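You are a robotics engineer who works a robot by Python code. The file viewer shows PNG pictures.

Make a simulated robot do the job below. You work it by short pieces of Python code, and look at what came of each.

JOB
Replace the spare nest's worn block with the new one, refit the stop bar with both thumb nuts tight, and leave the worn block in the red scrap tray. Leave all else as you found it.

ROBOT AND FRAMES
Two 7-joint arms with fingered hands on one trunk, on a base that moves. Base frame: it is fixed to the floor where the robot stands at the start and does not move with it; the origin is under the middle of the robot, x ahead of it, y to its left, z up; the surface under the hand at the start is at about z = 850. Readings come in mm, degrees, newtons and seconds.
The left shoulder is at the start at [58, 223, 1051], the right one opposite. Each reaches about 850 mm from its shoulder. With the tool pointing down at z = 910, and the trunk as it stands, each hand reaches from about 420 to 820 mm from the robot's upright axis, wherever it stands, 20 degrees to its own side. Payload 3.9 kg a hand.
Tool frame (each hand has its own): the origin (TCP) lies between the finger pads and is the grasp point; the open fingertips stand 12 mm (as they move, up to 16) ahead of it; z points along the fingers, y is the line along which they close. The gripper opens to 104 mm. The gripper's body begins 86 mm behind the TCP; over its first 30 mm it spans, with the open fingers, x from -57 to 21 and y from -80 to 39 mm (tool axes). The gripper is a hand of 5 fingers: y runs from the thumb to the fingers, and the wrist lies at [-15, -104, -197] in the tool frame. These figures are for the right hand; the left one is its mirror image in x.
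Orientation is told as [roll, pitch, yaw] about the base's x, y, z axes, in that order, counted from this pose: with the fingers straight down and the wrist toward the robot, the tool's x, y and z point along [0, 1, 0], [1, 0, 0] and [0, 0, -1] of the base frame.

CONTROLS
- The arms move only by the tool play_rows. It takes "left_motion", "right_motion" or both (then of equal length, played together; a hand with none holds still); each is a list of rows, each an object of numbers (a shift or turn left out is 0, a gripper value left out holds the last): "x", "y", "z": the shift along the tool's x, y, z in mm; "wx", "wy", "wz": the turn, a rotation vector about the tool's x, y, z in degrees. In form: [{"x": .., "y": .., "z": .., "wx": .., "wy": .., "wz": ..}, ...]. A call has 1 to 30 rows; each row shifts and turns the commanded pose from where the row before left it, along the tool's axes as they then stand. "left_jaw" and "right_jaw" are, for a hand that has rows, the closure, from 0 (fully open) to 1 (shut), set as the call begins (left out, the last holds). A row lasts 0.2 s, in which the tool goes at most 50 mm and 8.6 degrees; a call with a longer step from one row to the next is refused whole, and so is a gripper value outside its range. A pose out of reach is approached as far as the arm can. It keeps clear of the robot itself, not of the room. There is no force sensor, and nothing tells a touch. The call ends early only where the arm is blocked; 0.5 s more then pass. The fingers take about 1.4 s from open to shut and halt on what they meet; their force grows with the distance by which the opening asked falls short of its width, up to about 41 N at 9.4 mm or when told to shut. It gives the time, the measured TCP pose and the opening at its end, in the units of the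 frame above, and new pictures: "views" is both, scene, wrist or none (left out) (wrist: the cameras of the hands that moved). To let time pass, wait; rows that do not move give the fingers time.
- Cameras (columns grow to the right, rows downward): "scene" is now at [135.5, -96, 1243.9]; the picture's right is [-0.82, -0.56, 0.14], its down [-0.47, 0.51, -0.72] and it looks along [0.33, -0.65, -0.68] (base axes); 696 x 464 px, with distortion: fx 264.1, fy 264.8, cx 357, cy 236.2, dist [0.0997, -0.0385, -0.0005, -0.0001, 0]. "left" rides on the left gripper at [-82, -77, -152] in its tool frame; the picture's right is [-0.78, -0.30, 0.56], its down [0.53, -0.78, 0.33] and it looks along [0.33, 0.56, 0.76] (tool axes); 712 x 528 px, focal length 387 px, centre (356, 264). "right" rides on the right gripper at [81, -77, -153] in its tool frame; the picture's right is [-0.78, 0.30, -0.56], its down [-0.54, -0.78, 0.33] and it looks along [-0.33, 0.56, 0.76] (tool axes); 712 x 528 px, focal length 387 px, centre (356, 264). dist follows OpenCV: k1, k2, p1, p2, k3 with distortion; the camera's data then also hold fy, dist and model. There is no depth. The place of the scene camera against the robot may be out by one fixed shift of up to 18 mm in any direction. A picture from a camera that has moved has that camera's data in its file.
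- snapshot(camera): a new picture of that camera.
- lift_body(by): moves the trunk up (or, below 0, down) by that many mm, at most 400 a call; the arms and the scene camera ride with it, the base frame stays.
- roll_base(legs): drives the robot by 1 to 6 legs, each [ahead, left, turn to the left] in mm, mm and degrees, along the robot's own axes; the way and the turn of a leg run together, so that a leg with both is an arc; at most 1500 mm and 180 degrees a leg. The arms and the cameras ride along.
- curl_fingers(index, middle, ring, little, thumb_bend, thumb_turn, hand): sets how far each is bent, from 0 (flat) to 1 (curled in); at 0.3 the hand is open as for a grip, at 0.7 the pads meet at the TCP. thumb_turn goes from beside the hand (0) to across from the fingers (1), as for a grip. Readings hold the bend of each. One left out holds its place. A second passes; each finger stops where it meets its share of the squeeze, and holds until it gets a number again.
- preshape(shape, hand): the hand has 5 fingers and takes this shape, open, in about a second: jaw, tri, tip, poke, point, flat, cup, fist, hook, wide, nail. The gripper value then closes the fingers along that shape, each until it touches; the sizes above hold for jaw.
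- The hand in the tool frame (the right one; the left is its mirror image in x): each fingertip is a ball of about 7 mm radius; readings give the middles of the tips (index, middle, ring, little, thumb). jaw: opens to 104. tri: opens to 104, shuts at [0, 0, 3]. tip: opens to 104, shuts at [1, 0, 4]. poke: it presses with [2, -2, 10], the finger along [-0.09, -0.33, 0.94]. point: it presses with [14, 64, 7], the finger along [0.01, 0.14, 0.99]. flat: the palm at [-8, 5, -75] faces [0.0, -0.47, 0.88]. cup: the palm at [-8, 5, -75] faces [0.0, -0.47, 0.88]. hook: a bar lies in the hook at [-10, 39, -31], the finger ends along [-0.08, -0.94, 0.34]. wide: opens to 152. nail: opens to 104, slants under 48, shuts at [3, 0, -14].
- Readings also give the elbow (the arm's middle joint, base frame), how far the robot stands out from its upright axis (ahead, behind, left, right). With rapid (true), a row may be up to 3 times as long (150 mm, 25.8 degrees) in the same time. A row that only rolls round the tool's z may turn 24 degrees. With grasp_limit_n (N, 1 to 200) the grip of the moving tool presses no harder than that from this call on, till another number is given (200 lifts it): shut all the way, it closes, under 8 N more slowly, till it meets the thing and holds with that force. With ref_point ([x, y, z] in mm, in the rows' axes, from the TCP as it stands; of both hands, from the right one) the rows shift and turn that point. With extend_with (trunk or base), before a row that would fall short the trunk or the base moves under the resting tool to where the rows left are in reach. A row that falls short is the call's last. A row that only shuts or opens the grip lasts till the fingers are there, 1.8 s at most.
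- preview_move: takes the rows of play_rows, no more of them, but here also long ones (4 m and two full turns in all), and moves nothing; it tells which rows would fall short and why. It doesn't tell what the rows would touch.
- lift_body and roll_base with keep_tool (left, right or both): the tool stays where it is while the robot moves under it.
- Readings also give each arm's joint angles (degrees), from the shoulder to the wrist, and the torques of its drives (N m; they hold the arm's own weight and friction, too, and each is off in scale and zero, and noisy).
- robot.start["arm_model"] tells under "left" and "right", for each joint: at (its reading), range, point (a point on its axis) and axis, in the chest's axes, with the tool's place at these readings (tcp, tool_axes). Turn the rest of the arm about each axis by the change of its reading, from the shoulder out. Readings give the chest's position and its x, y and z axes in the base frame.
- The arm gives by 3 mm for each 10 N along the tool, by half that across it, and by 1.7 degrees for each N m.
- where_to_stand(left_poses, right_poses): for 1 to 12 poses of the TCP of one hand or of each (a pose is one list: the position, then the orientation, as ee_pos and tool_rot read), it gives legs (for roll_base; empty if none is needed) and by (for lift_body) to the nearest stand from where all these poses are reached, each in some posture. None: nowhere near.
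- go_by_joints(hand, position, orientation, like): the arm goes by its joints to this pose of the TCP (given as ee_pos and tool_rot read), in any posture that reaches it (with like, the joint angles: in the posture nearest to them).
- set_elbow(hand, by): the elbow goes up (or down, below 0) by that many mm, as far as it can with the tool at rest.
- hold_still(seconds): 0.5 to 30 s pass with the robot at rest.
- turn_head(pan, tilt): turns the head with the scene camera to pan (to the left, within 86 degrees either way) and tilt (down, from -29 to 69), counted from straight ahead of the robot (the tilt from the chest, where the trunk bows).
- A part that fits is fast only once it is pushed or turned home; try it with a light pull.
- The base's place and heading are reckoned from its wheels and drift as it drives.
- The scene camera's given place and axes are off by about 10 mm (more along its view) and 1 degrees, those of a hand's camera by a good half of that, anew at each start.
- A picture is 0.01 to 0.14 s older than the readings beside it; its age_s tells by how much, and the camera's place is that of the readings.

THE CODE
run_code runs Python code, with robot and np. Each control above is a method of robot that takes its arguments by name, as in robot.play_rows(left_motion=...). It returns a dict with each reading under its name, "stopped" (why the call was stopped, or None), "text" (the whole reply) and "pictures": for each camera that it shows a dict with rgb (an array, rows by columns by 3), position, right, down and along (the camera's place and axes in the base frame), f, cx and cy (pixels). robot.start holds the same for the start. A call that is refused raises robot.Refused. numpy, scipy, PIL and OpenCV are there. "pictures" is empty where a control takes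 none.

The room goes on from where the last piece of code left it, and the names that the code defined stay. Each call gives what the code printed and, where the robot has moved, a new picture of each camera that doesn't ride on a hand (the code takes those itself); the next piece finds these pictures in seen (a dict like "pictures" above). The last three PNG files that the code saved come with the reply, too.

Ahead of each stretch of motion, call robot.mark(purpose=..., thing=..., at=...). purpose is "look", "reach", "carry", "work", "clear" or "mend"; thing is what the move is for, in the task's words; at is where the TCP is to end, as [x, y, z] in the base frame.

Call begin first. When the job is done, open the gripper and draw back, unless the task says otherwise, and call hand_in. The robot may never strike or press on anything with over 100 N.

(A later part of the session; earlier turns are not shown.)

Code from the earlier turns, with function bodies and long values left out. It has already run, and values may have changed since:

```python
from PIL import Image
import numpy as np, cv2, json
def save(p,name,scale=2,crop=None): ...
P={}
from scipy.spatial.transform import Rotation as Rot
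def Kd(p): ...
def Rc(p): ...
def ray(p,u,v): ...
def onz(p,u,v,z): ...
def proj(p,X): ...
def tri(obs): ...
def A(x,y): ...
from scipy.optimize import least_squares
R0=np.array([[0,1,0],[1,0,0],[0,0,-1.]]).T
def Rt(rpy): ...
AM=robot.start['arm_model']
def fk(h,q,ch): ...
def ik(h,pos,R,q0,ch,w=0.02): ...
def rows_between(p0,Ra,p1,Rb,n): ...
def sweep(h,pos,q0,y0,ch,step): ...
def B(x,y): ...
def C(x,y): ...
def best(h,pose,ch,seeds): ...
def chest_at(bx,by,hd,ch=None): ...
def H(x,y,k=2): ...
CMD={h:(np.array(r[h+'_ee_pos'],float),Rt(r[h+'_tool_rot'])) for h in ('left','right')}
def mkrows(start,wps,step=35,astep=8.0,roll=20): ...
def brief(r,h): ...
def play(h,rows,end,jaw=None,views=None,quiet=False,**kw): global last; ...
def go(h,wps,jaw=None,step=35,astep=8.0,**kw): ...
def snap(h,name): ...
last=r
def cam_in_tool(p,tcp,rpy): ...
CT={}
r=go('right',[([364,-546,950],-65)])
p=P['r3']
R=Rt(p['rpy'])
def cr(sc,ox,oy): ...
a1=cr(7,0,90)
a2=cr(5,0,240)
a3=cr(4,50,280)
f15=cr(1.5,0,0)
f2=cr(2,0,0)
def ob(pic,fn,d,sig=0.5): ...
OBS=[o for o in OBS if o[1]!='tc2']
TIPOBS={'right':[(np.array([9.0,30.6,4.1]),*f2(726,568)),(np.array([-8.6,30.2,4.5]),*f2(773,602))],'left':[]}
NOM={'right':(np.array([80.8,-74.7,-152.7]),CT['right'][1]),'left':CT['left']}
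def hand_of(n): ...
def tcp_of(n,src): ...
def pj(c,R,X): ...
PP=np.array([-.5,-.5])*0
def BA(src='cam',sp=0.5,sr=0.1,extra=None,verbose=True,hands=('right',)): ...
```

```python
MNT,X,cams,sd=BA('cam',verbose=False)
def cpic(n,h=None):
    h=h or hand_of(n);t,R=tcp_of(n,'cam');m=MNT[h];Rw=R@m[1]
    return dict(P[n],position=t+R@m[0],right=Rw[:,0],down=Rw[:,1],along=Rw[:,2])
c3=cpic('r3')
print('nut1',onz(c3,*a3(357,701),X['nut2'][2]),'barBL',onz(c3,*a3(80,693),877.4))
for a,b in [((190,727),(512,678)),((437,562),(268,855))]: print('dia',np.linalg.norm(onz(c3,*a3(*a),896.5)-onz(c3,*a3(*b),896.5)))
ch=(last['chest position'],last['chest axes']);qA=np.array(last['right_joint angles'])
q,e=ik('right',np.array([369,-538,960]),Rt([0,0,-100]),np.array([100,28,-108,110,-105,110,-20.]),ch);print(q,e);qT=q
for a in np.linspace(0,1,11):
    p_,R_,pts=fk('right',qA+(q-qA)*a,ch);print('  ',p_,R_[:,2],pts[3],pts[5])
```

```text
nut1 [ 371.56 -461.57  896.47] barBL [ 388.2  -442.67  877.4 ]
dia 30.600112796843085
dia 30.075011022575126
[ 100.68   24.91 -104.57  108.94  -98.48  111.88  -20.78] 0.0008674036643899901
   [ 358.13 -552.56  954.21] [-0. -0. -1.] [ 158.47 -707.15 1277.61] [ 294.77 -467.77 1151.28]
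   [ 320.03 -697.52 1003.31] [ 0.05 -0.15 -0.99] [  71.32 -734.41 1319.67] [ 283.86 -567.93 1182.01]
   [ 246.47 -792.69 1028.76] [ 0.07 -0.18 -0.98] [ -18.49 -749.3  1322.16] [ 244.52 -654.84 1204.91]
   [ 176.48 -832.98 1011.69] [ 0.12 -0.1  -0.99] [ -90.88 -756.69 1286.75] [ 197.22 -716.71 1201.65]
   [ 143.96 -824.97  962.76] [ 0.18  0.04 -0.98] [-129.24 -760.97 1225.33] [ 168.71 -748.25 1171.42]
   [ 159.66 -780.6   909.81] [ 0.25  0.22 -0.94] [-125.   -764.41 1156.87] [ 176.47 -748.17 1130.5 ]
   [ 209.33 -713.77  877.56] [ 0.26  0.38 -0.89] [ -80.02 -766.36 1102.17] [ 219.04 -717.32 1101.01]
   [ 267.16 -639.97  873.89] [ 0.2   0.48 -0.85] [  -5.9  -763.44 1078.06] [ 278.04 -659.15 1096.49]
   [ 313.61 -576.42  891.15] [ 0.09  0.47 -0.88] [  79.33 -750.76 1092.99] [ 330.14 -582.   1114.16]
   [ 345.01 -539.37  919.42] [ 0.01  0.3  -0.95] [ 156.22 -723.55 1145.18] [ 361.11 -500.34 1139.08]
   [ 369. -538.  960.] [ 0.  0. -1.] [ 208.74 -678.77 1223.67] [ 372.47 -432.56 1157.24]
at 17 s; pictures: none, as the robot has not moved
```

```python
from scipy.optimize import minimize
def path(qs,n=10):
    out=[]
    for qa,qb in zip(qs[:-1],qs[1:]):
        out+= [fk('right',qa+(qb-qa)*a,ch) for a in np.linspace(0,1,n+1)[(1 if out else 0):]]
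    return out
def cost(qm):
    o=path([qA,qm,qT],6);p=np.array([a[0] for a in o]);w=np.array([a[2][5] for a in o]);tz=np.array([a[1][2,2] for a in o])
    c=np.linalg.norm(np.diff(p,axis=0),axis=1).sum()+.5*np.linalg.norm(np.diff(w,axis=0),axis=1).sum()
    c+=5*np.maximum(0,960-p[1:-1,2]).sum()+5*np.maximum(0,p[:,0]-380).sum()+300*(1+tz).sum()
    rg=np.array(AM['right']['range']);c+=20*(np.maximum(0,qm-rg[:,1]+8).sum()+np.maximum(0,rg[:,0]+8-qm).sum())
    c+=0.2*(np.abs(qm-qA).max()+np.abs(qT-qm).max())
    return c
so=minimize(cost,np.array([5,80,10,132,-110,90,-110.]),method='Powell',options=dict(maxfev=1500))
qm=so.x;print(qm,so.fun)
for p_,R_,pts in path([qA,qm,qT],6): print('  ',p_,R_[:,2],pts[3],pts[5])
```

```text
[  17.71   81.57    7.06  136.   -113.92   85.   -132.45] 1254.3489790374203
   [ 358.13 -552.56  954.21] [-0. -0. -1.] [ 158.47 -707.15 1277.61] [ 294.77 -467.77 1151.28]
   [ 336.84 -642.58 1008.34] [-0.02 -0.13 -0.99] [  83.47 -731.93 1315.61] [ 277.9  -533.5  1194.53]
   [ 299.2  -705.23 1049.83] [-0.05 -0.18 -0.98] [   4.9  -746.68 1324.55] [ 245.22 -586.99 1231.89]
   [ 260.91 -740.18 1071.48] [-0.06 -0.17 -0.98] [ -64.43 -754.7  1304.24] [ 205.7  -626.13 1255.83]
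   [ 236.59 -750.13 1075.89] [-0.05 -0.14 -0.99] [-112.89 -759.15 1260.19] [ 170.01 -650.6  1264.83]
   [ 234.67 -738.72 1072.93] [-0.   -0.1  -0.99] [-132.29 -762.3  1202.59] [ 146.75 -660.87 1263.32]
   [ 254.96 -709.05 1074.91] [ 0.08 -0.09 -0.99] [-119.41 -764.89 1144.3 ] [ 139.48 -657.35 1259.38]
   [ 279.94 -667.52 1028.68] [ 0.07  0.26 -0.96] [ -79.87 -766.26 1101.69] [ 176.56 -664.43 1227.04]
   [ 311.03 -608.96  997.54] [ 0.03  0.5  -0.87] [ -21.28 -764.31 1078.92] [ 227.79 -643.53 1202.27]
   [ 335.66 -549.52  976.72] [-0.03  0.59 -0.81] [  46.87 -756.58 1081.15] [ 281.12 -597.03 1188.4 ]
   [ 349.48 -508.07  960.01] [-0.08  0.54 -0.84] [ 113.98 -740.74 1109.01] [ 324.57 -534.95 1180.68]
   [ 357.79 -501.89  949.25] [-0.08  0.35 -0.93] [ 170.36 -715.07 1158.81] [ 353.46 -473.9  1171.14]
   [ 369. -538.  960.] [ 0.  0. -1.] [ 208.74 -678.77 1223.67] [ 372.47 -432.56 1157.24]
at 17 s; pictures: none, as the robot has not moved
```

```python
def rpy_of(R): return Rot.from_matrix(R@R0.T).as_euler('xyz',degrees=True)
robot.mark(purpose="mend", thing="arm posture for the right thumb nut", at=[369,-538,955])
pm,Rm,_=fk('right',qm,ch)
r=robot.go_by_joints(hand='right',position=pm.tolist(),orientation=rpy_of(Rm).tolist(),like=qm.tolist());last=r
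CMD['right']=(pm,Rm);brief(r,'right')
if np.abs(np.array(r['right_joint angles'])-qm).max()<25:
    r=robot.go_by_joints(hand='right',position=[369,-538,955],orientation=[0,0,-100],like=qT.tolist());last=r
    CMD['right']=(np.array([369,-538,955.]),Rt([0,0,-100]));brief(r,'right')
    print(r['text'].split('right_elbow')[1])
    p=snap('right','r4');save(p,'a.png',2);print(cam_in_tool(p,p['tcp'],p['rpy'])[0])
```

```text
t 20.7 right pos [ 254.8 -709.4 1075.1] rot [ -2.7  -6.8 -27.1] w 46.0 | err [-0.16 -0.35  0.19] [-0.32 -0.12 -0.06] stopped None
    q [  18.3   84.9    4.2  136.3 -113.8   81.9 -130.4] elbow [-124.8 -768.2 1162.2]
t 25.2 right pos [ 370.4 -536.9  954.7] rot [  0.    0.  -99.9] w 46.0 | err [ 1.4  1.1 -0.3] [0.  0.  0.1] stopped None
    q [ 110.    21.  -116.9  108.8  -92.   100.8  -19.4] elbow [ 211.4 -661.7 1272.9]
: [211.4, -661.7, 1272.9]
trunk travel left (down, up): [-297.0, 94.0]
robot x, y, heading: [39.8, -243.8, -22.2]
stands out: [449.0, 368.0, 616.0, 392.0]
chest position: [21.2, -232.5, 1184.6]
chest axes: [[0.9249, -0.3788, -0.0327], [0.3789, 0.9254, -0.0013], [0.0307, -0.0112, 0.9995]]
head pan, tilt: [-11.9, 52.1]
[  79.72  -75.43 -153.6 ]
at 25 s; pictures: scene, a.png
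```

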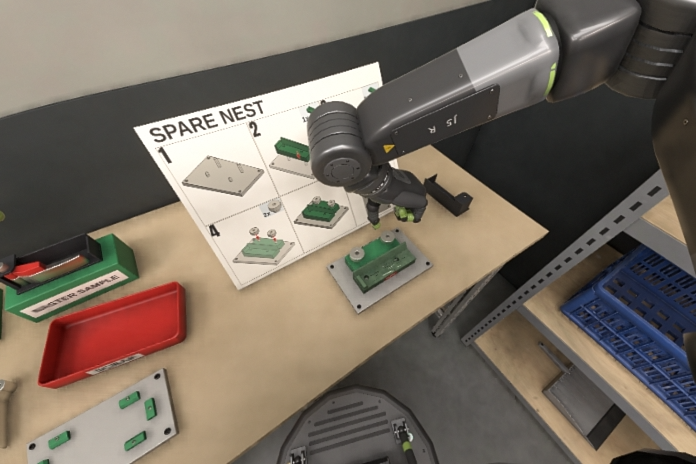

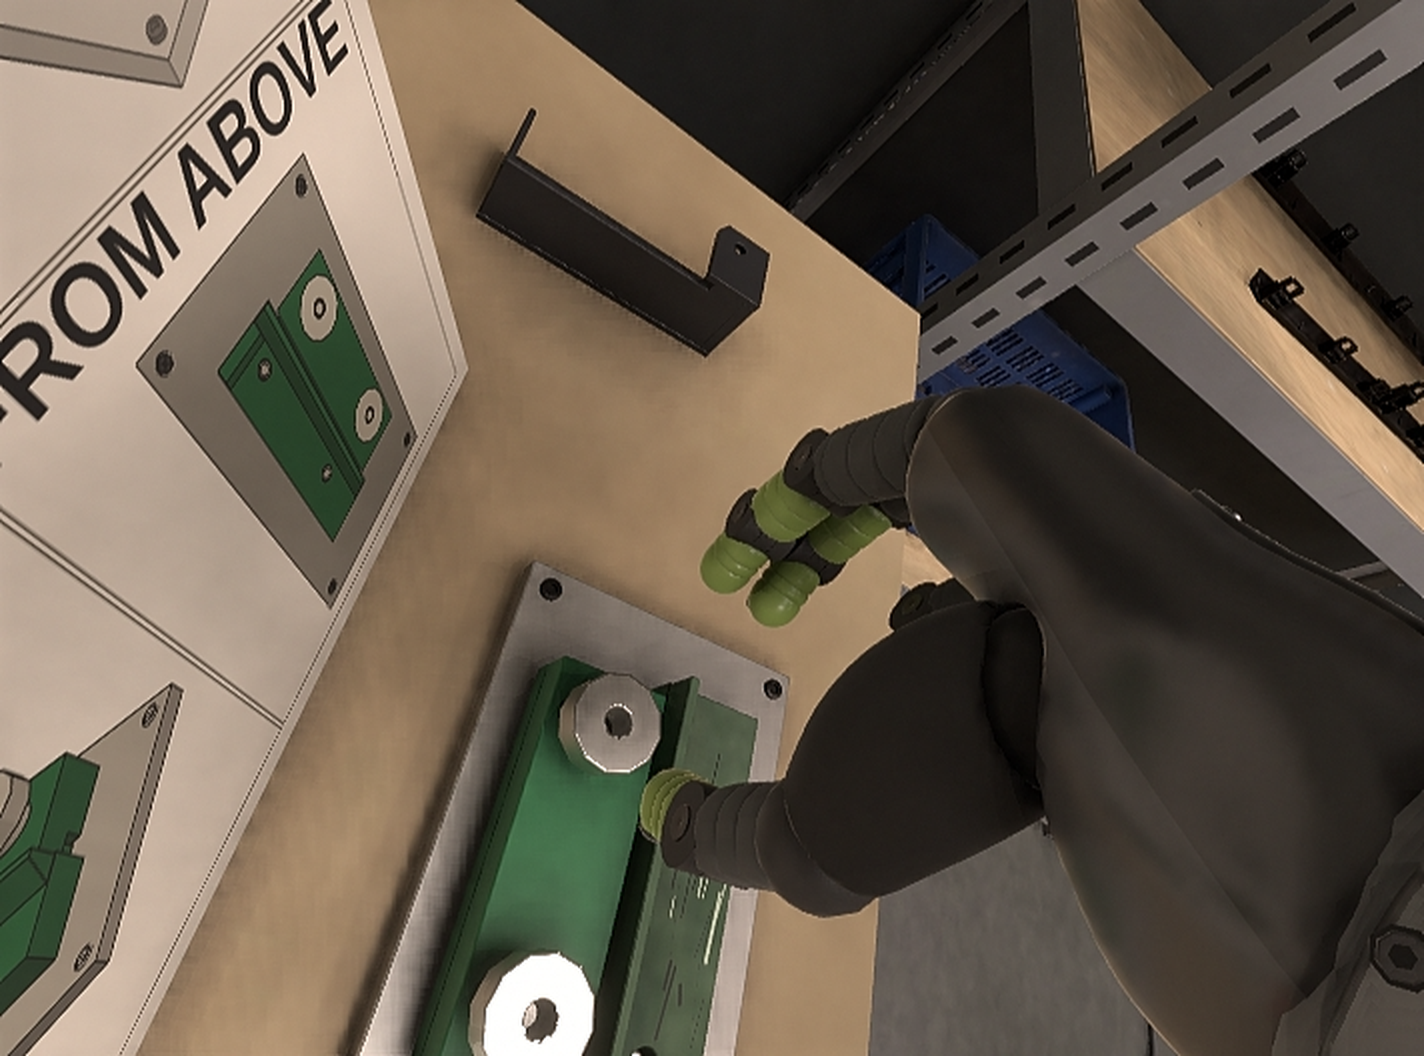

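```python
save(P['r4'],'a.png',5,(190,270,410,528))
save(P['r4'],'b.png',10,(330,250,410,330))
```

```text
at 25 s; pictures: a.png, b.png
```

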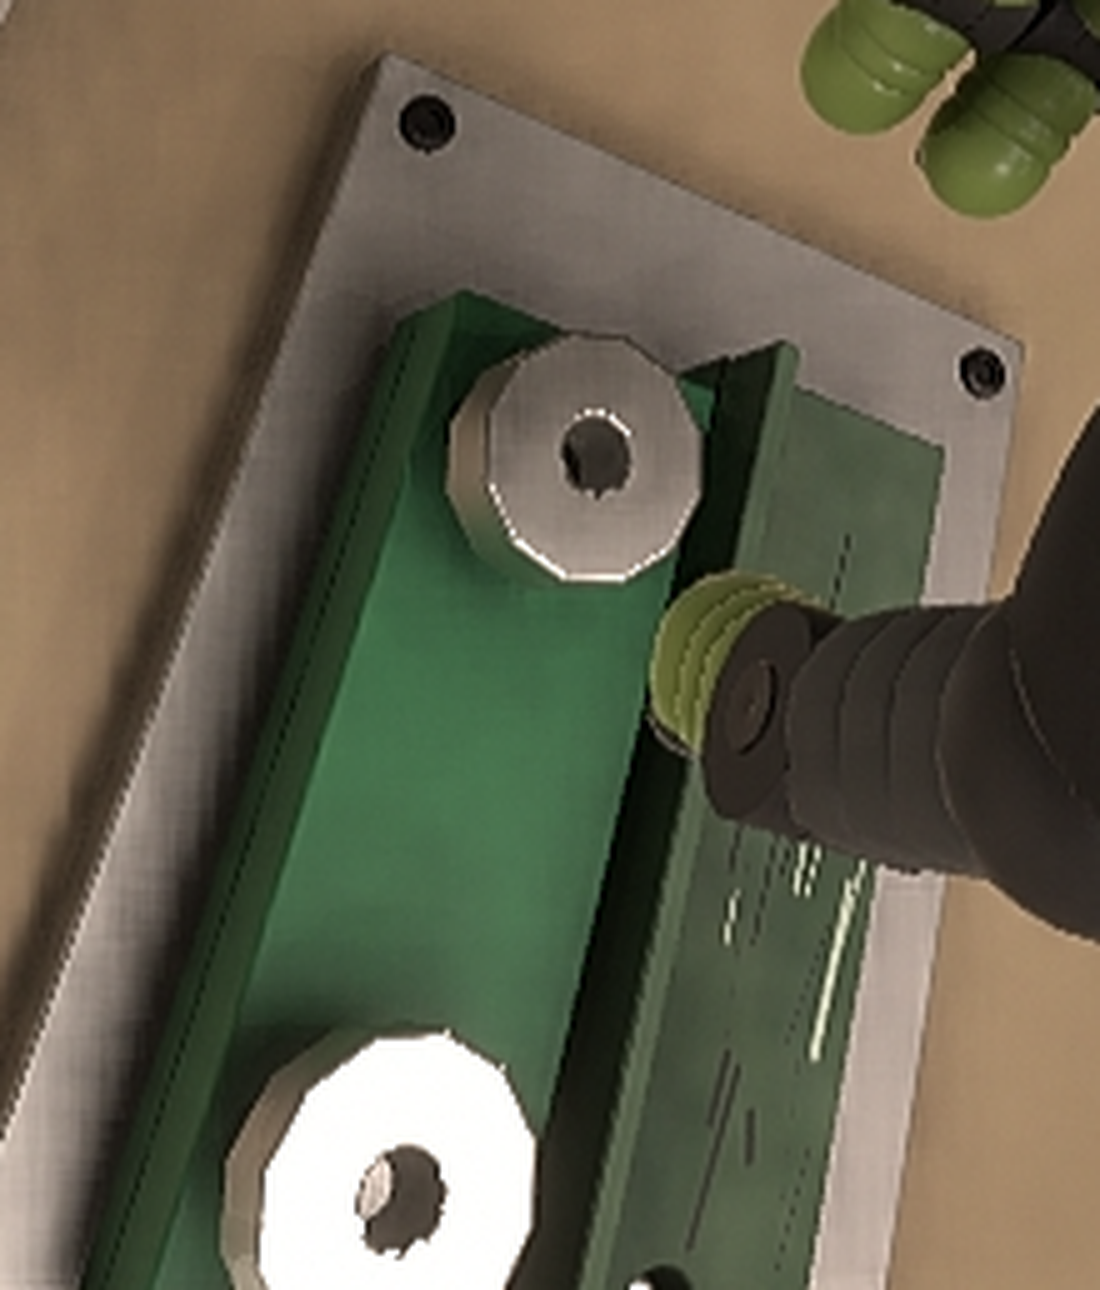

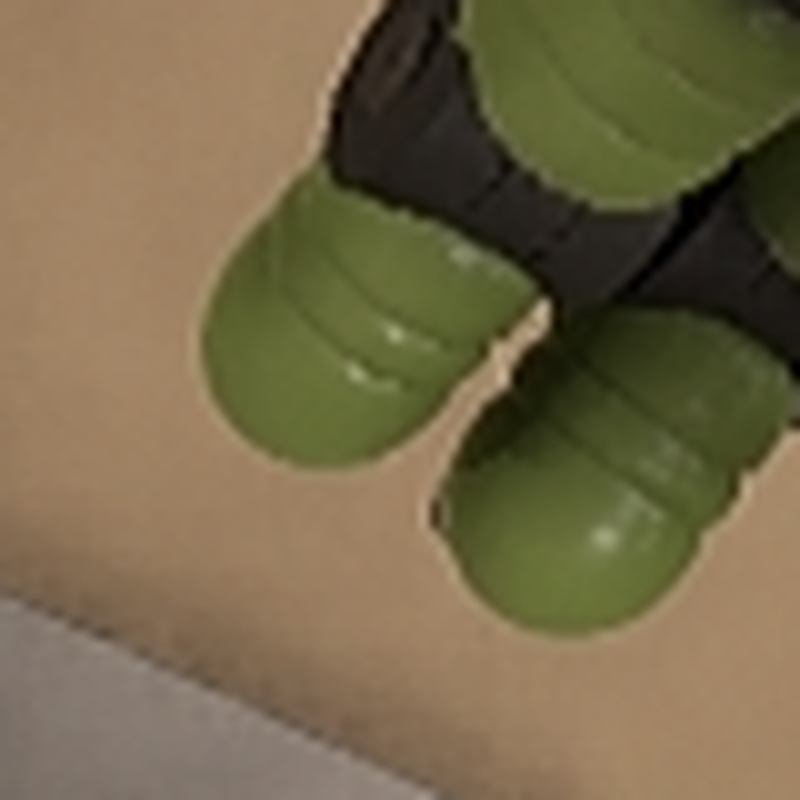

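```python
a4=cr(5,190,270)
ob('r4',a4,dict(BR=(428,123),FR=(982,372),pBR=(388,52),pFR=(1024,345),barBR=(463,291),fenceR=(783,342),blkFRt=(945,448),nut2=(596,452),nut1=(402,1199),barFR=(716,391)))
ob('r3',a3,dict(nut1=(357,701)))
ob('r4',f2,dict(cardBR=(468,371),d1=(332,586),d2=(407,438),d3=(164,363),d4=(300,185),dn1=(319,307),dn2=(369,414)),0.9)
TIPOBS['right']=[(np.array([9.0,30.6,4.1]),362.0,284.0),(np.array([-8.6,30.2,4.5]),386.4,300.5)]
def extra(X):
    e=[]
    for grp in (('BR','FR','BL','FL'),('pBR','pFR','pBL','pFL'),('barBR','barFR','barBL','barFL'),('nut1','nut2'),('blkFRt','holeR','fenceRb')):
        z=[X[k][2] for k in grp if k in X]
        e+=[(zz-z[0])/0.3 for zz in z[1:]]
    return np.array(e)
for src in ('tcp','cam'):
    MNT,X,cams,sd=BA(src,sp=0.8,sr=0.15,extra=extra)
    for k in X:
        if k[0]!='d': print(k,X[k],sd[k])
```

```text
cost 13.7 rms 0.22 mount [ 0.88 -3.07  1.75  1.1  -0.4  -0.65] sd [1.49 1.62 1.88 0.3  0.24 0.31]
   r1 [-0.95  0.63 -0.07  0.07  0.04  0.1 ]
   r2 [ 0.9  -0.05  0.04 -0.01 -0.06 -0.07]
   r3 [ 0.21 -0.34  0.17 -0.04 -0.    0.03]
   r4 [-0.18 -0.2  -0.14 -0.    0.05  0.05]
BR [ 388.93 -585.61  858.03] [0.8  1.02 1.61]
FR [ 287.27 -583.26  857.97] [0.9  1.33 1.61]
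barBR [ 384.12 -557.11  879.07] [0.86 1.09 1.56]
barFR [ 345.8  -556.44  879.08] [0.86 1.18 1.57]
blkFRt [ 304.11 -562.5   874.6 ] [0.9  1.3  1.55]
cardBR [ 443.63 -658.14  852.53] [0.98 1.14 1.98]
fenceR [ 342.74 -562.6   889.63] [0.82 1.15 1.53]
fenceRb [ 332.59 -562.94  874.67] [0.88 1.2  1.57]
holeR [ 324.54 -528.13  874.54] [1.   1.34 1.56]
nut1 [ 370.92 -461.7   897.67] [1.29 1.52 1.56]
nut2 [ 369.17 -537.58  897.64] [0.91 1.17 1.54]
pBR [ 397.11 -594.11  856.64] [0.79 1.   1.62]
pFR [ 278.88 -591.47  856.7 ] [0.92 1.35 1.62]
tcorner [ 745.74 -884.01  845.45] [7.58 5.1  4.94]
cost 11.2 rms 0.22 mount [ 2.82 -3.48  0.45  0.83 -0.16 -0.14] sd [1.45 1.59 1.84 0.28 0.24 0.28]
   r1 [-0.46  0.31  0.1   0.02 -0.03  0.07]
   r2 [ 0.64  0.3   0.02  0.03 -0.02 -0.05]
   r3 [-0.21 -0.02  0.37 -0.01  0.    0.  ]
   r4 [ 0.05 -0.62 -0.5  -0.01  0.05  0.03]
BR [ 389.23 -584.74  858.46] [0.79 1.02 1.57]
FR [ 287.21 -581.28  858.39] [0.87 1.28 1.57]
barBR [ 384.64 -556.07  879.62] [0.83 1.08 1.52]
barFR [ 346.19 -555.    879.64] [0.83 1.16 1.53]
blkFRt [ 304.29 -560.63  875.14] [0.87 1.26 1.51]
cardBR [ 443.5  -658.22  852.83] [0.97 1.11 1.94]
fenceR [ 343.03 -561.15  890.22] [0.8  1.14 1.5 ]
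fenceRb [ 332.86 -561.38  875.2 ] [0.86 1.18 1.53]
holeR [ 325.15 -526.38  875.08] [0.96 1.32 1.53]
nut1 [ 372.25 -460.12  898.37] [1.22 1.51 1.52]
nut2 [ 369.79 -536.31  898.32] [0.88 1.16 1.5 ]
pBR [ 397.37 -593.36  857.04] [0.78 0.99 1.59]
pFR [ 278.71 -589.44  857.09] [0.88 1.3  1.59]
tcorner [ 745.1  -888.68  845.54] [7.5  5.05 4.94]
at 25 s; pictures: none, as the robot has not moved
```

```python
robot.mark(purpose="reach", thing="right thumb nut", at=[370,-536,898])
N2=np.array([369.5,-536.8,898.])
def jw(w): return 1-w/101.9
def at_nut(N,yaw,z,c=(0,1.5)):
    R=Rt([0,0,yaw]);p=np.array([N[0],N[1],z])-R@np.array([c[0],c[1],0]);return (p,R)
r=go('right',[at_nut(N2,-110,913)],jaw=jw(40),step=20)
print(r['right_fingertips'])
p=snap('right','r5');save(p,'a.png',4,(190,220,470,528));print(cam_in_tool(p,p['tcp'],p['rpy'])[0])
save(p,'b.png',1.5)
```

```text
t 26.3 right pos [ 369.1 -536.6  912.5] rot [  -0.3   -0.3 -109.9] w 39.6 | err [-0.91 -1.21 -0.5 ] [-0.18  0.38  0.1 ] stopped None
    q [ 104.    18.3 -118.4  102.7  -90.6  100.2  -11.5] elbow [ 228.1 -655.  1241.5]
[[9.3, 27.8, 4.2], [-8.5, 27.2, 3.7], [-25.4, -7.0, -54.7], [-37.8, -7.6, -61.8], [0.1, -28.0, 2.9]]
[  82.9   -77.36 -152.94]
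at 26 s; pictures: scene, a.png, b.png
```

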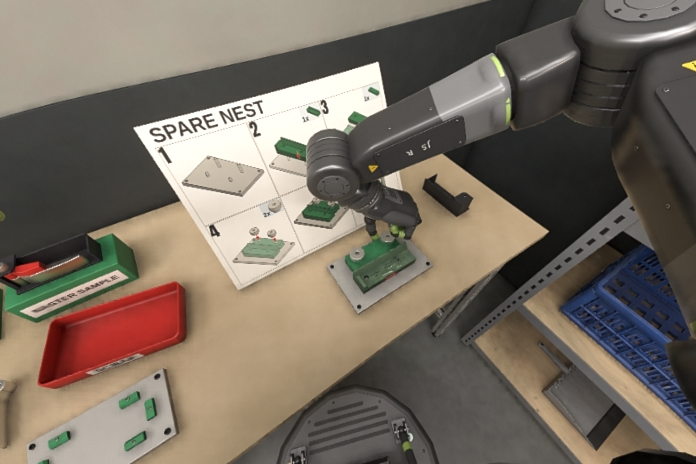

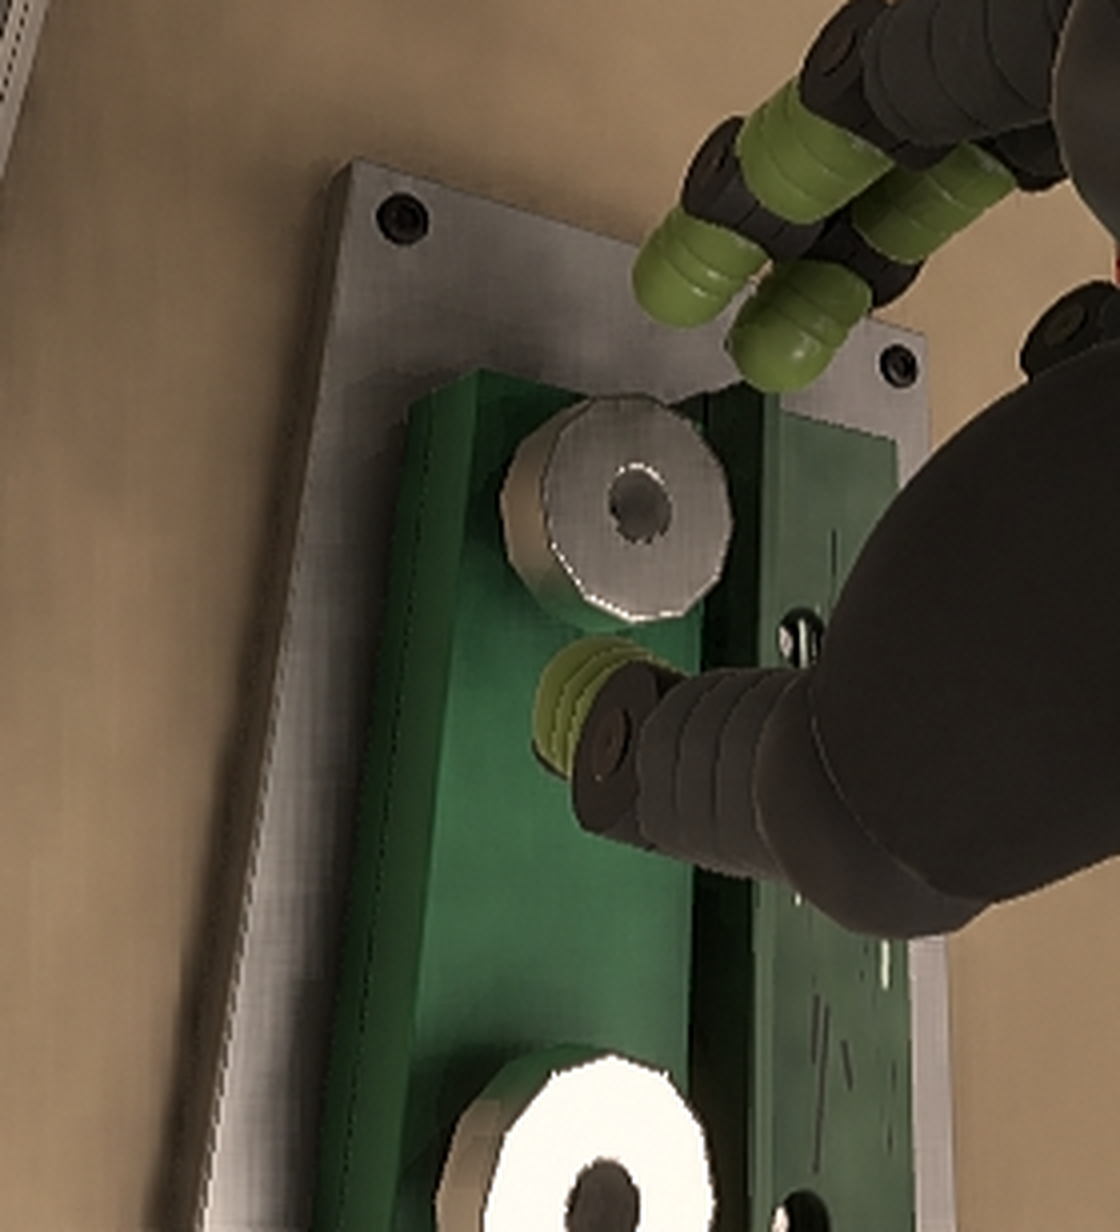

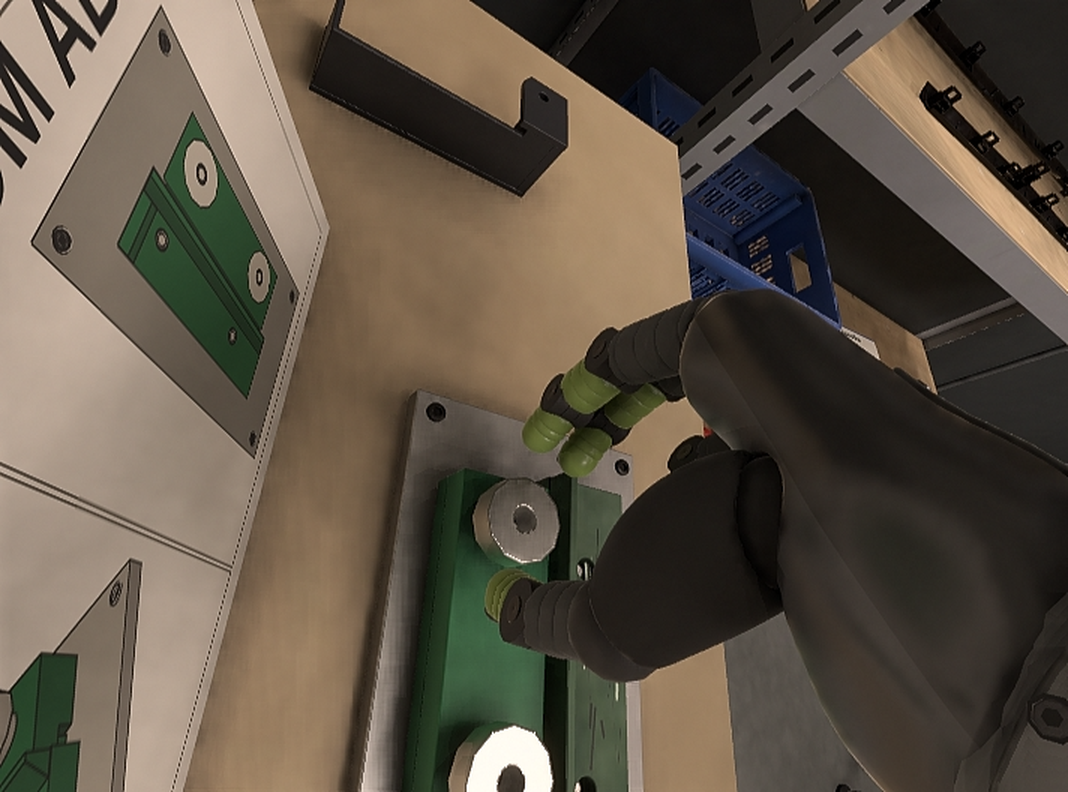

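```python
a5=cr(4,190,220)
ob('r5',a5,dict(BR=(403,218),FR=(898,367),pBR=(354,158),pFR=(926,335),barBR=(480,370),blkFRt=(896,440),nut2=(639,503),nut1=(603,1204),barFR=(708,400)))
ob('r5',f15,dict(cardBR=(329,230),d1=(253,440),d2=(292,297),d3=(62,240),d4=(163,41),dn1=(201,173),dn2=(259,276)),0.9)
TIPOBS['right'].append((np.array([9.0,27.6,4.1]),*a5(682,278)));TIPOBS['right'].append((np.array([-8.6,27.3,4.2]),*a5(780,342)))
P['r4']['cmd']=(np.array([369,-538,955.]),Rt([0,0,-100]));P['r5']['cmd']=CMD['right']
def true_tcp(n,cams):
    c,R=cams[n];m=MNT[hand_of(n)];Rw=R@m[1].T;return c-Rw@m[0],Rw
for src in ('tcp','cam'):
    MNT,X,cams,sd=BA(src,sp=0.8,sr=0.2,extra=extra)
    print({k:X[k] for k in ('nut1','nut2','fenceR','BR','cardBR')})
    for n in ('r4','r5'):
        t,R=true_tcp(n,cams);print(n,t,rpy_of(R),'cmd',P[n]['cmd'][0],'cam',tcp_of(n,'cam')[0],rpy_of(tcp_of(n,'cam')[1]),'nut in tool',R.T@(X['nut2']-t))
cp=np.array([X[k] for k in ('d1','d2','d3','d4','dn1','dn2','cardBR')]);n_=np.linalg.svd(cp-cp.mean(0))[2][2];print('card normal',n_,'cam dist',(cams['r5'][0]-cp.mean(0))@n_)
```

```text
cost 39.1 rms 0.49 mount [ 1.27 -3.67  0.69  1.03 -0.38 -0.62] sd [1.33 1.41 1.62 0.29 0.21 0.3 ]
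   r1 [-0.83  0.66 -0.    0.13  0.04  0.13]
   r2 [ 0.91 -0.08  0.08  0.   -0.08 -0.06]
   r3 [-0.16 -0.73  0.16 -0.06  0.01  0.06]
   r4 [-1.11 -0.5  -0.17 -0.02  0.1   0.05]
   r5 [ 1.3   0.66 -0.06  0.01 -0.   -0.01]
  outlier ('r5', 'barFR') [-0.23  5.32]
{'nut1': array([ 370.41, -461.35,  898.76]), 'nut2': array([ 368.67, -536.99,  898.77]), 'fenceR': array([ 342.21, -562.01,  890.93]), 'BR': array([ 388.29, -585.05,  859.36]), 'cardBR': array([ 442.9 , -657.4 ,  853.57])}
r4 [ 369.29 -537.4   954.53] [ -0.1   -0.04 -99.85] cmd [ 369. -538.  955.] cam [ 369.82 -535.78  955.3 ] [  0.07   0.15 -99.8 ] nut in tool [-0.59 -0.34 55.76]
r5 [ 370.4  -535.94  912.44] [  -0.3    -0.29 -109.91] cmd [ 370.01 -535.39  913.  ] cam [ 372.32 -534.22  912.32] [  -0.27   -0.03 -109.87] nut in tool [-1.2   1.51 13.68]
cost 35.1 rms 0.49 mount [ 2.68 -3.34  0.06  0.8  -0.21 -0.1 ] sd [1.26 1.35 1.54 0.27 0.21 0.27]
   r1 [-0.56  0.28  0.1   0.04 -0.05  0.09]
   r2 [ 0.72  0.45  0.02  0.06 -0.04 -0.05]
   r3 [ 0.06  0.19  0.31  0.   -0.02  0.03]
   r4 [ 0.43 -0.46 -0.53  0.01  0.07  0.04]
   r5 [-0.65 -0.48  0.08 -0.02  0.05  0.01]
  outlier ('r5', 'barFR') [-0.21  5.29]
{'nut1': array([ 372.46, -459.91,  898.17]), 'nut2': array([ 370.07, -536.07,  898.15]), 'fenceR': array([ 343.24, -560.97,  890.17]), 'BR': array([ 389.48, -584.61,  858.3 ]), 'cardBR': array([ 443.83, -658.05,  852.39])}
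r4 [ 370.24 -536.24  954.77] [ -0.     0.15 -99.77] cmd [ 369. -538.  955.] cam [ 369.82 -535.78  955.3 ] [  0.07   0.15 -99.8 ] nut in tool [-0.2   0.02 56.62]
r5 [ 371.67 -534.69  912.4 ] [  -0.31   -0.06 -109.86] cmd [ 370.01 -535.39  913.  ] cam [ 372.32 -534.22  912.32] [  -0.27   -0.03 -109.87] nut in tool [-0.96  1.83 14.25]
card normal [ 0.87 -0.02 -0.5 ] cam dist -80.34713105007914
at 26 s; pictures: none, as the robot has not moved
```

```python
OBS=[o for o in OBS if o[:2]!=('r5','barFR')]
N2=np.array([368.5,-536.6,898.8])
r=go('right',[(*at_nut(N2,-110,898.3),2)])
print(r['right_fingertips'])
p=snap('right','r6');save(p,'a.png',5,(270,240,430,420))
r=play('right',[{}],CMD['right'],jaw=0.82)
print(r['right_fingertips'],r['right_bend'],r['right_joint torques'])
p=snap('right','r7');save(p,'b.png',5,(270,240,430,420))
for n in ('r6','r7'): print(tcp_of(n,'cam')[0],rpy_of(tcp_of(n,'cam')[1]))
```

```text
t 26.9 right pos [ 368.6 -535.5  898.8] rot [  -0.3   -0.3 -109.8] w 40.1 | err [-0.41 -0.31  0.5 ] [-0.18  0.38  0.2 ] stopped None
    q [ 103.4   17.6 -120.   102.5  -91.2   98.5  -10.8] elbow [ 230.5 -650.  1236.3]
[[8.9, 26.8, 4.3], [-8.1, 28.1, 4.0], [-25.4, -7.0, -54.7], [-37.8, -7.6, -61.8], [0.1, -28.0, 2.9]]
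t 28.2 right pos [ 368.4 -535.3  899. ] rot [  -0.2   -0.3 -109.8] w 19.0 | err [-0.61 -0.11  0.7 ] [-0.21  0.29  0.2 ] stopped None
    q [ 103.3   17.6 -120.   102.5  -91.2   98.5  -10.7] elbow [ 230.5 -650.  1236.3]
[[9.2, 15.7, 4.5], [-8.6, 17.0, 3.2], [-25.1, -6.6, -60.6], [-36.1, -6.9, -66.4], [0.2, -18.4, 1.9]] [0.63, 0.63, 0.99, 1.0, 0.61, 1.0] [16.24, 0.1, 5.78, -0.29, -0.07, 0.84, -0.05]
[ 369.86 -534.28  898.21] [  -0.17   -0.05 -109.87]
[ 369.65 -534.16  898.41] [  -0.16   -0.06 -109.88]
at 28 s; pictures: scene, a.png, b.png
```

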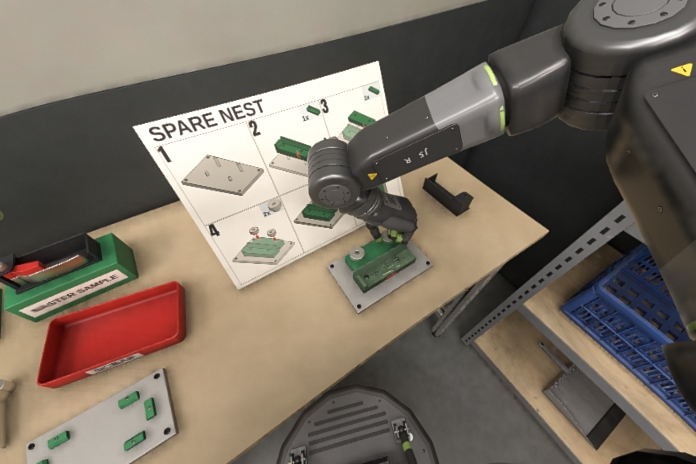

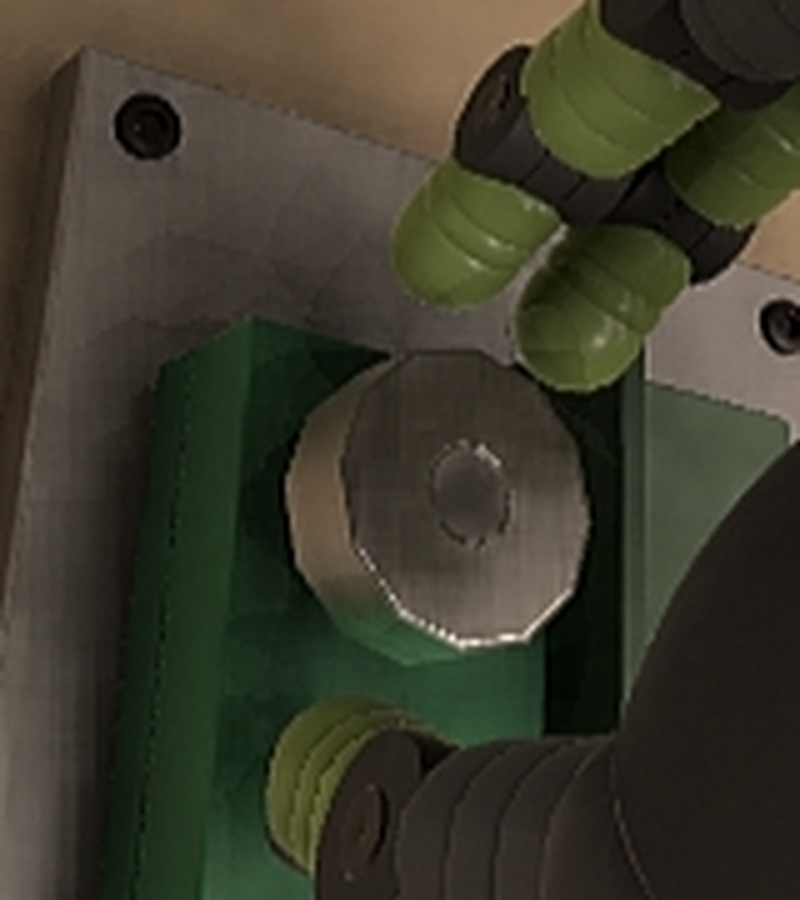

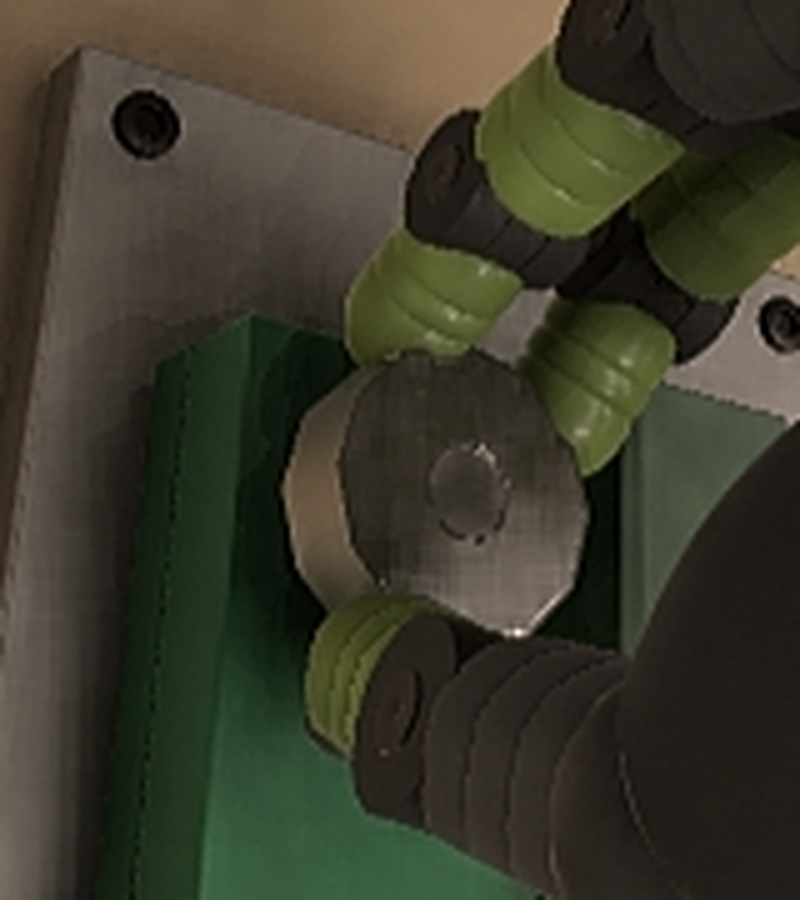

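```python
from PIL import ImageDraw
def overlay(n,name,sc,crop,polys=(),balls=(),cam=None):
    p=P[n];im=Image.fromarray(p['rgb']).crop(crop);im=im.resize((int(im.width*sc),int(im.height*sc)),Image.LANCZOS);d=ImageDraw.Draw(im)
    c,R=cam
    def T(X): return (pj(c,R,X)+.5-np.array(crop[:2]))*sc
    for pl in polys:
        q=T(np.array(pl));d.line([tuple(a) for a in q],fill=(255,0,0),width=1)
    for b,rad in balls:
        q=T(b)[0];rr_=rad*386.7/((np.array(b)-c)@R)[2]*sc;d.ellipse([q[0]-rr_,q[1]-rr_,q[0]+rr_,q[1]+rr_],outline=(0,255,255))
    im.save(name)
def circ(c,rad,n=36): return [np.array(c)+[rad*np.cos(a),rad*np.sin(a),0] for a in np.linspace(0,2*np.pi,n+1)]
def camof(n):
    t,R=tcp_of(n,'cam');m=MNT[hand_of(n)];return t+R@m[0],R@m[1]
MNT,X,cams,sd=BA('cam',sp=0.8,sr=0.2,extra=extra,verbose=False)
t,R=tcp_of('r7','cam');print('nut in tool',R.T@(X['nut2']-t))
tips=P['r7']['tips']@R.T+t
overlay('r7','a.png',8,(300,260,420,410),[circ(X['nut2'],15),circ(X['nut2']-[0,0,10],15)],[(tips[0],7),(tips[1],7),(tips[4],8)],camof('r7'))
print(last['text'])
```

```text
nut in tool [1.06 1.61 0.24]
t: 28.2
left_ee_pos: [498.7, -63.9, 1089.6]
left_tool_rot: [0.0, -0.1, -0.1]
left_width: 103.7
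left_shape: jaw
left_bend: [0.3, 0.3, 0.3, 0.3, 0.3, 0.97]
left_fingertips: [[-5.9, 58.6, 2.9], [11.2, 59.0, 4.1], [27.9, 60.1, -0.5], [42.9, 56.9, -18.0], [-0.2, -59.4, 1.8]]
left_joint angles: [81.5, 80.4, -53.2, 136.6, 71.5, -100.0, 71.2]
left_joint torques: [10.8, 0.72, 8.67, 1.46, -1.08, -0.11, 0.16]
left_elbow: [328.2, 230.7, 1180.4]
right_ee_pos: [368.4, -535.3, 899.0]
right_tool_rot: [-0.2, -0.3, -109.8]
right_width: 19.0
right_shape: tri
right_bend: [0.63, 0.63, 0.99, 1.0, 0.61, 1.0]
right_fingertips: [[9.2, 15.7, 4.5], [-8.6, 17.0, 3.2], [-25.1, -6.6, -60.6], [-36.1, -6.9, -66.4], [0.2, -18.4, 1.9]]
right_joint angles: [103.3, 17.6, -120.0, 102.5, -91.2, 98.5, -10.7]
right_joint torques: [16.24, 0.1, 5.78, -0.29, -0.07, 0.84, -0.05]
right_elbow: [230.5, -650.0, 1236.3]
right joints allow a turn about the tool's z of: [200.0, -130.0]
trunk travel left (down, up): [-297.0, 94.0]
robot x, y, heading: [39.8, -243.8, -22.2]
stands out: [443.0, 368.0, 616.0, 373.0]
chest position: [21.1, -232.6, 1184.4]
chest axes: [[0.9249, -0.3788, -0.0335], [0.379, 0.9254, -0.0014], [0.0316, -0.0114, 0.9994]]
head pan, tilt: [-11.9, 52.1]
at 28 s; pictures: a.png
```

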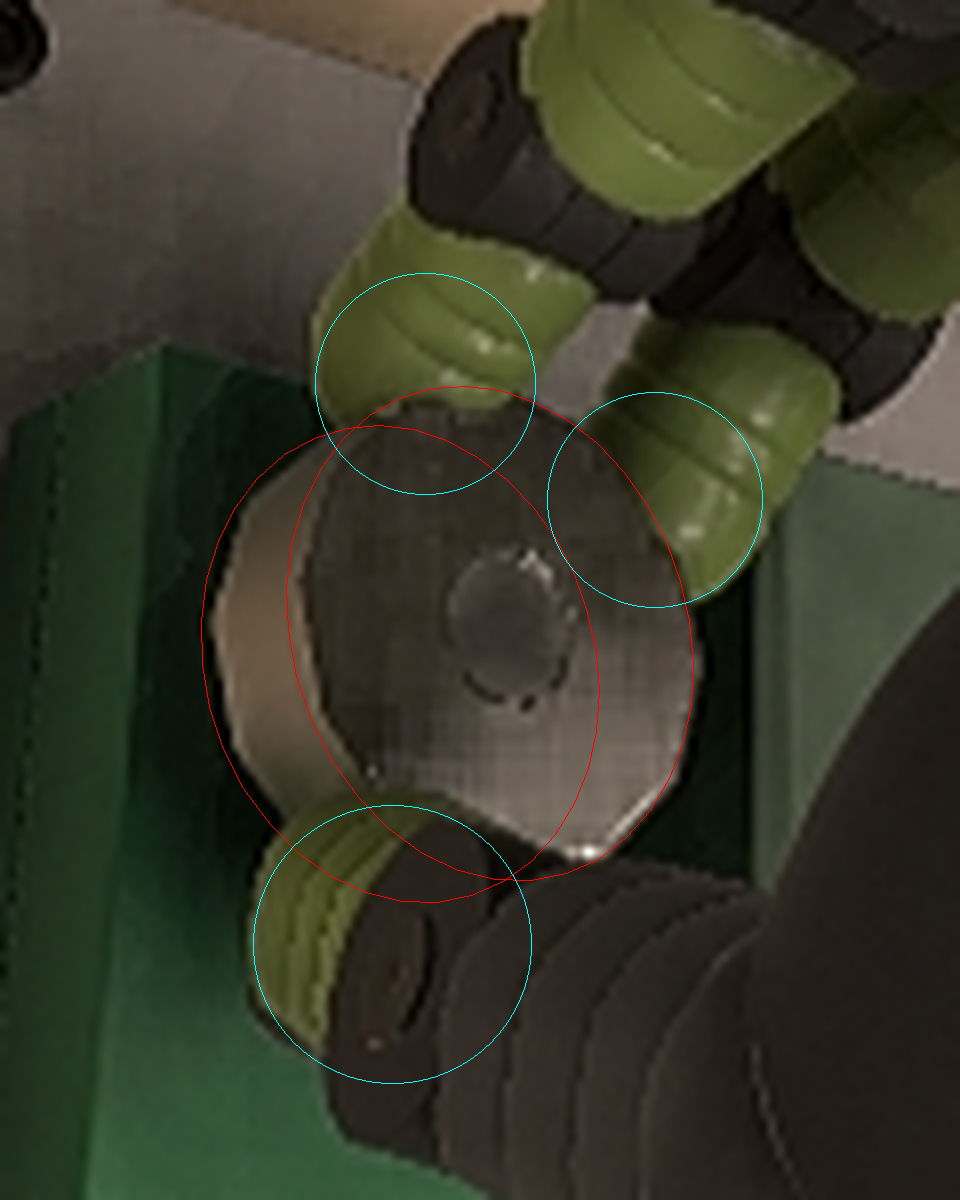

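```python
robot.mark(purpose="work", thing="right thumb nut", at=[369,-536,898])
r=play('right',[{}],CMD['right'],jaw=1.0)
print(r['right_fingertips'],r['right_bend'],r['right_joint torques'])
p=snap('right','r8');save(p,'b.png',8,(300,260,420,410))
for n in ('r8',): print(tcp_of(n,'cam')[0],rpy_of(tcp_of(n,'cam')[1]))
```

```text
t 28.9 right pos [ 368.6 -535.5  898.9] rot [  -0.2   -0.3 -109.8] w 18.5 | err [-0.41 -0.31  0.6 ] [-0.21  0.29  0.2 ] stopped None
    q [ 103.3   17.6 -120.   102.5  -91.3   98.5  -10.7] elbow [ 230.5 -650.  1236.3]
[[9.1, 17.3, 3.8], [-8.6, 17.0, 3.2], [-25.2, -5.1, -63.3], [-36.9, -5.9, -70.2], [0.2, -18.4, 1.9]] [0.62, 0.63, 1.0, 1.0, 0.62, 1.0] [15.19, -0.03, 5.15, 0.0, 0.28, 0.68, -0.1]
[ 369.8  -534.34  898.35] [  -0.11   -0.08 -109.84]
at 29 s; pictures: scene, b.png
```

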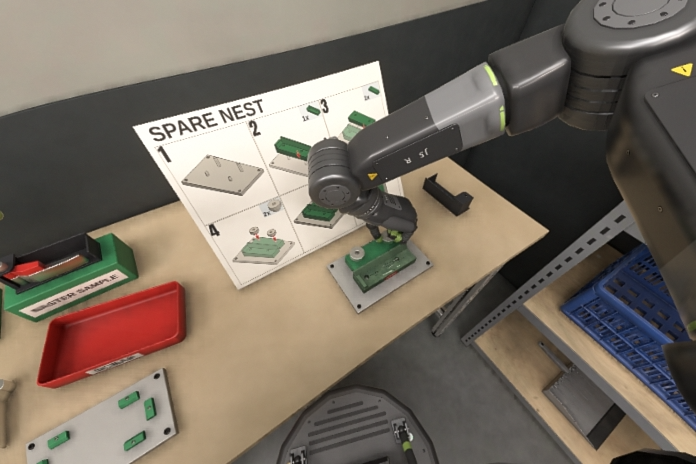

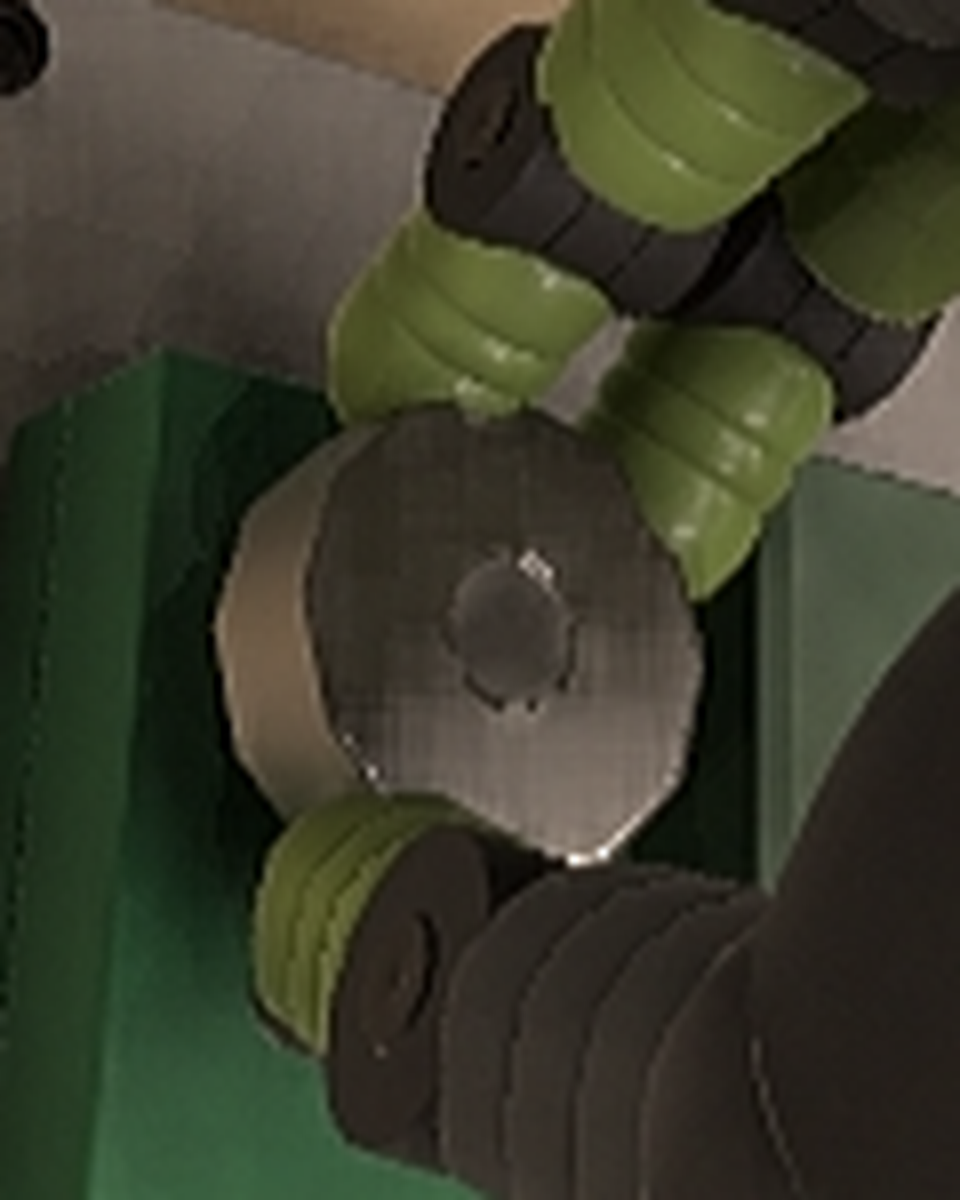

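```python
CG=(0.3,1.2)
N2[:2]=(CMD['right'][0]+CMD['right'][1]@np.array([*CG,0]))[:2];print(N2)
def arc(N,y0,y1,z0,z1,dstep=8.0,c=None):
    n=int(np.ceil(abs(y1-y0)/dstep))
    return [(*at_nut(N,y0+(y1-y0)*i/n,z0+(z1-z0)*i/n,c or CG),1) for i in range(1,n+1)]
r=go('right',arc(N2,-110,-42,898.3,898.6))
print(r['right_fingertips'],r['right_bend'],r['right_joint torques'])
p=snap('right','r9');save(p,'a.png',8,(300,260,420,410));save(p,'b.png',1.5)
print(tcp_of('r9','cam')[0],rpy_of(tcp_of('r9','cam')[1]))
```

```text
[ 368.88 -536.42  898.8 ]
t 31.1 right pos [ 366.1 -536.3  897.8] rot [  0.   -0.4 -41.9] w 14.5 | err [-1.69 -0.46 -0.8 ] [-0.27 -0.3   0.1 ] stopped None
    q [ 110.5   32.1 -128.9  127.4 -130.4   76.   -54.5] elbow [ 167.  -708.8 1258.1]
[[10.9, 17.3, 4.2], [-9.9, 15.5, 3.8], [-24.8, -4.4, -64.9], [-36.6, -5.5, -70.2], [3.3, -16.2, 2.8]] [0.62, 0.65, 1.0, 1.0, 0.61, 1.0] [12.68, -2.04, 5.71, 0.76, -0.6, -0.39, -0.01]
[ 366.5  -535.85  898.35] [  0.17  -0.14 -41.91]
at 31 s; pictures: scene, a.png, b.png
```

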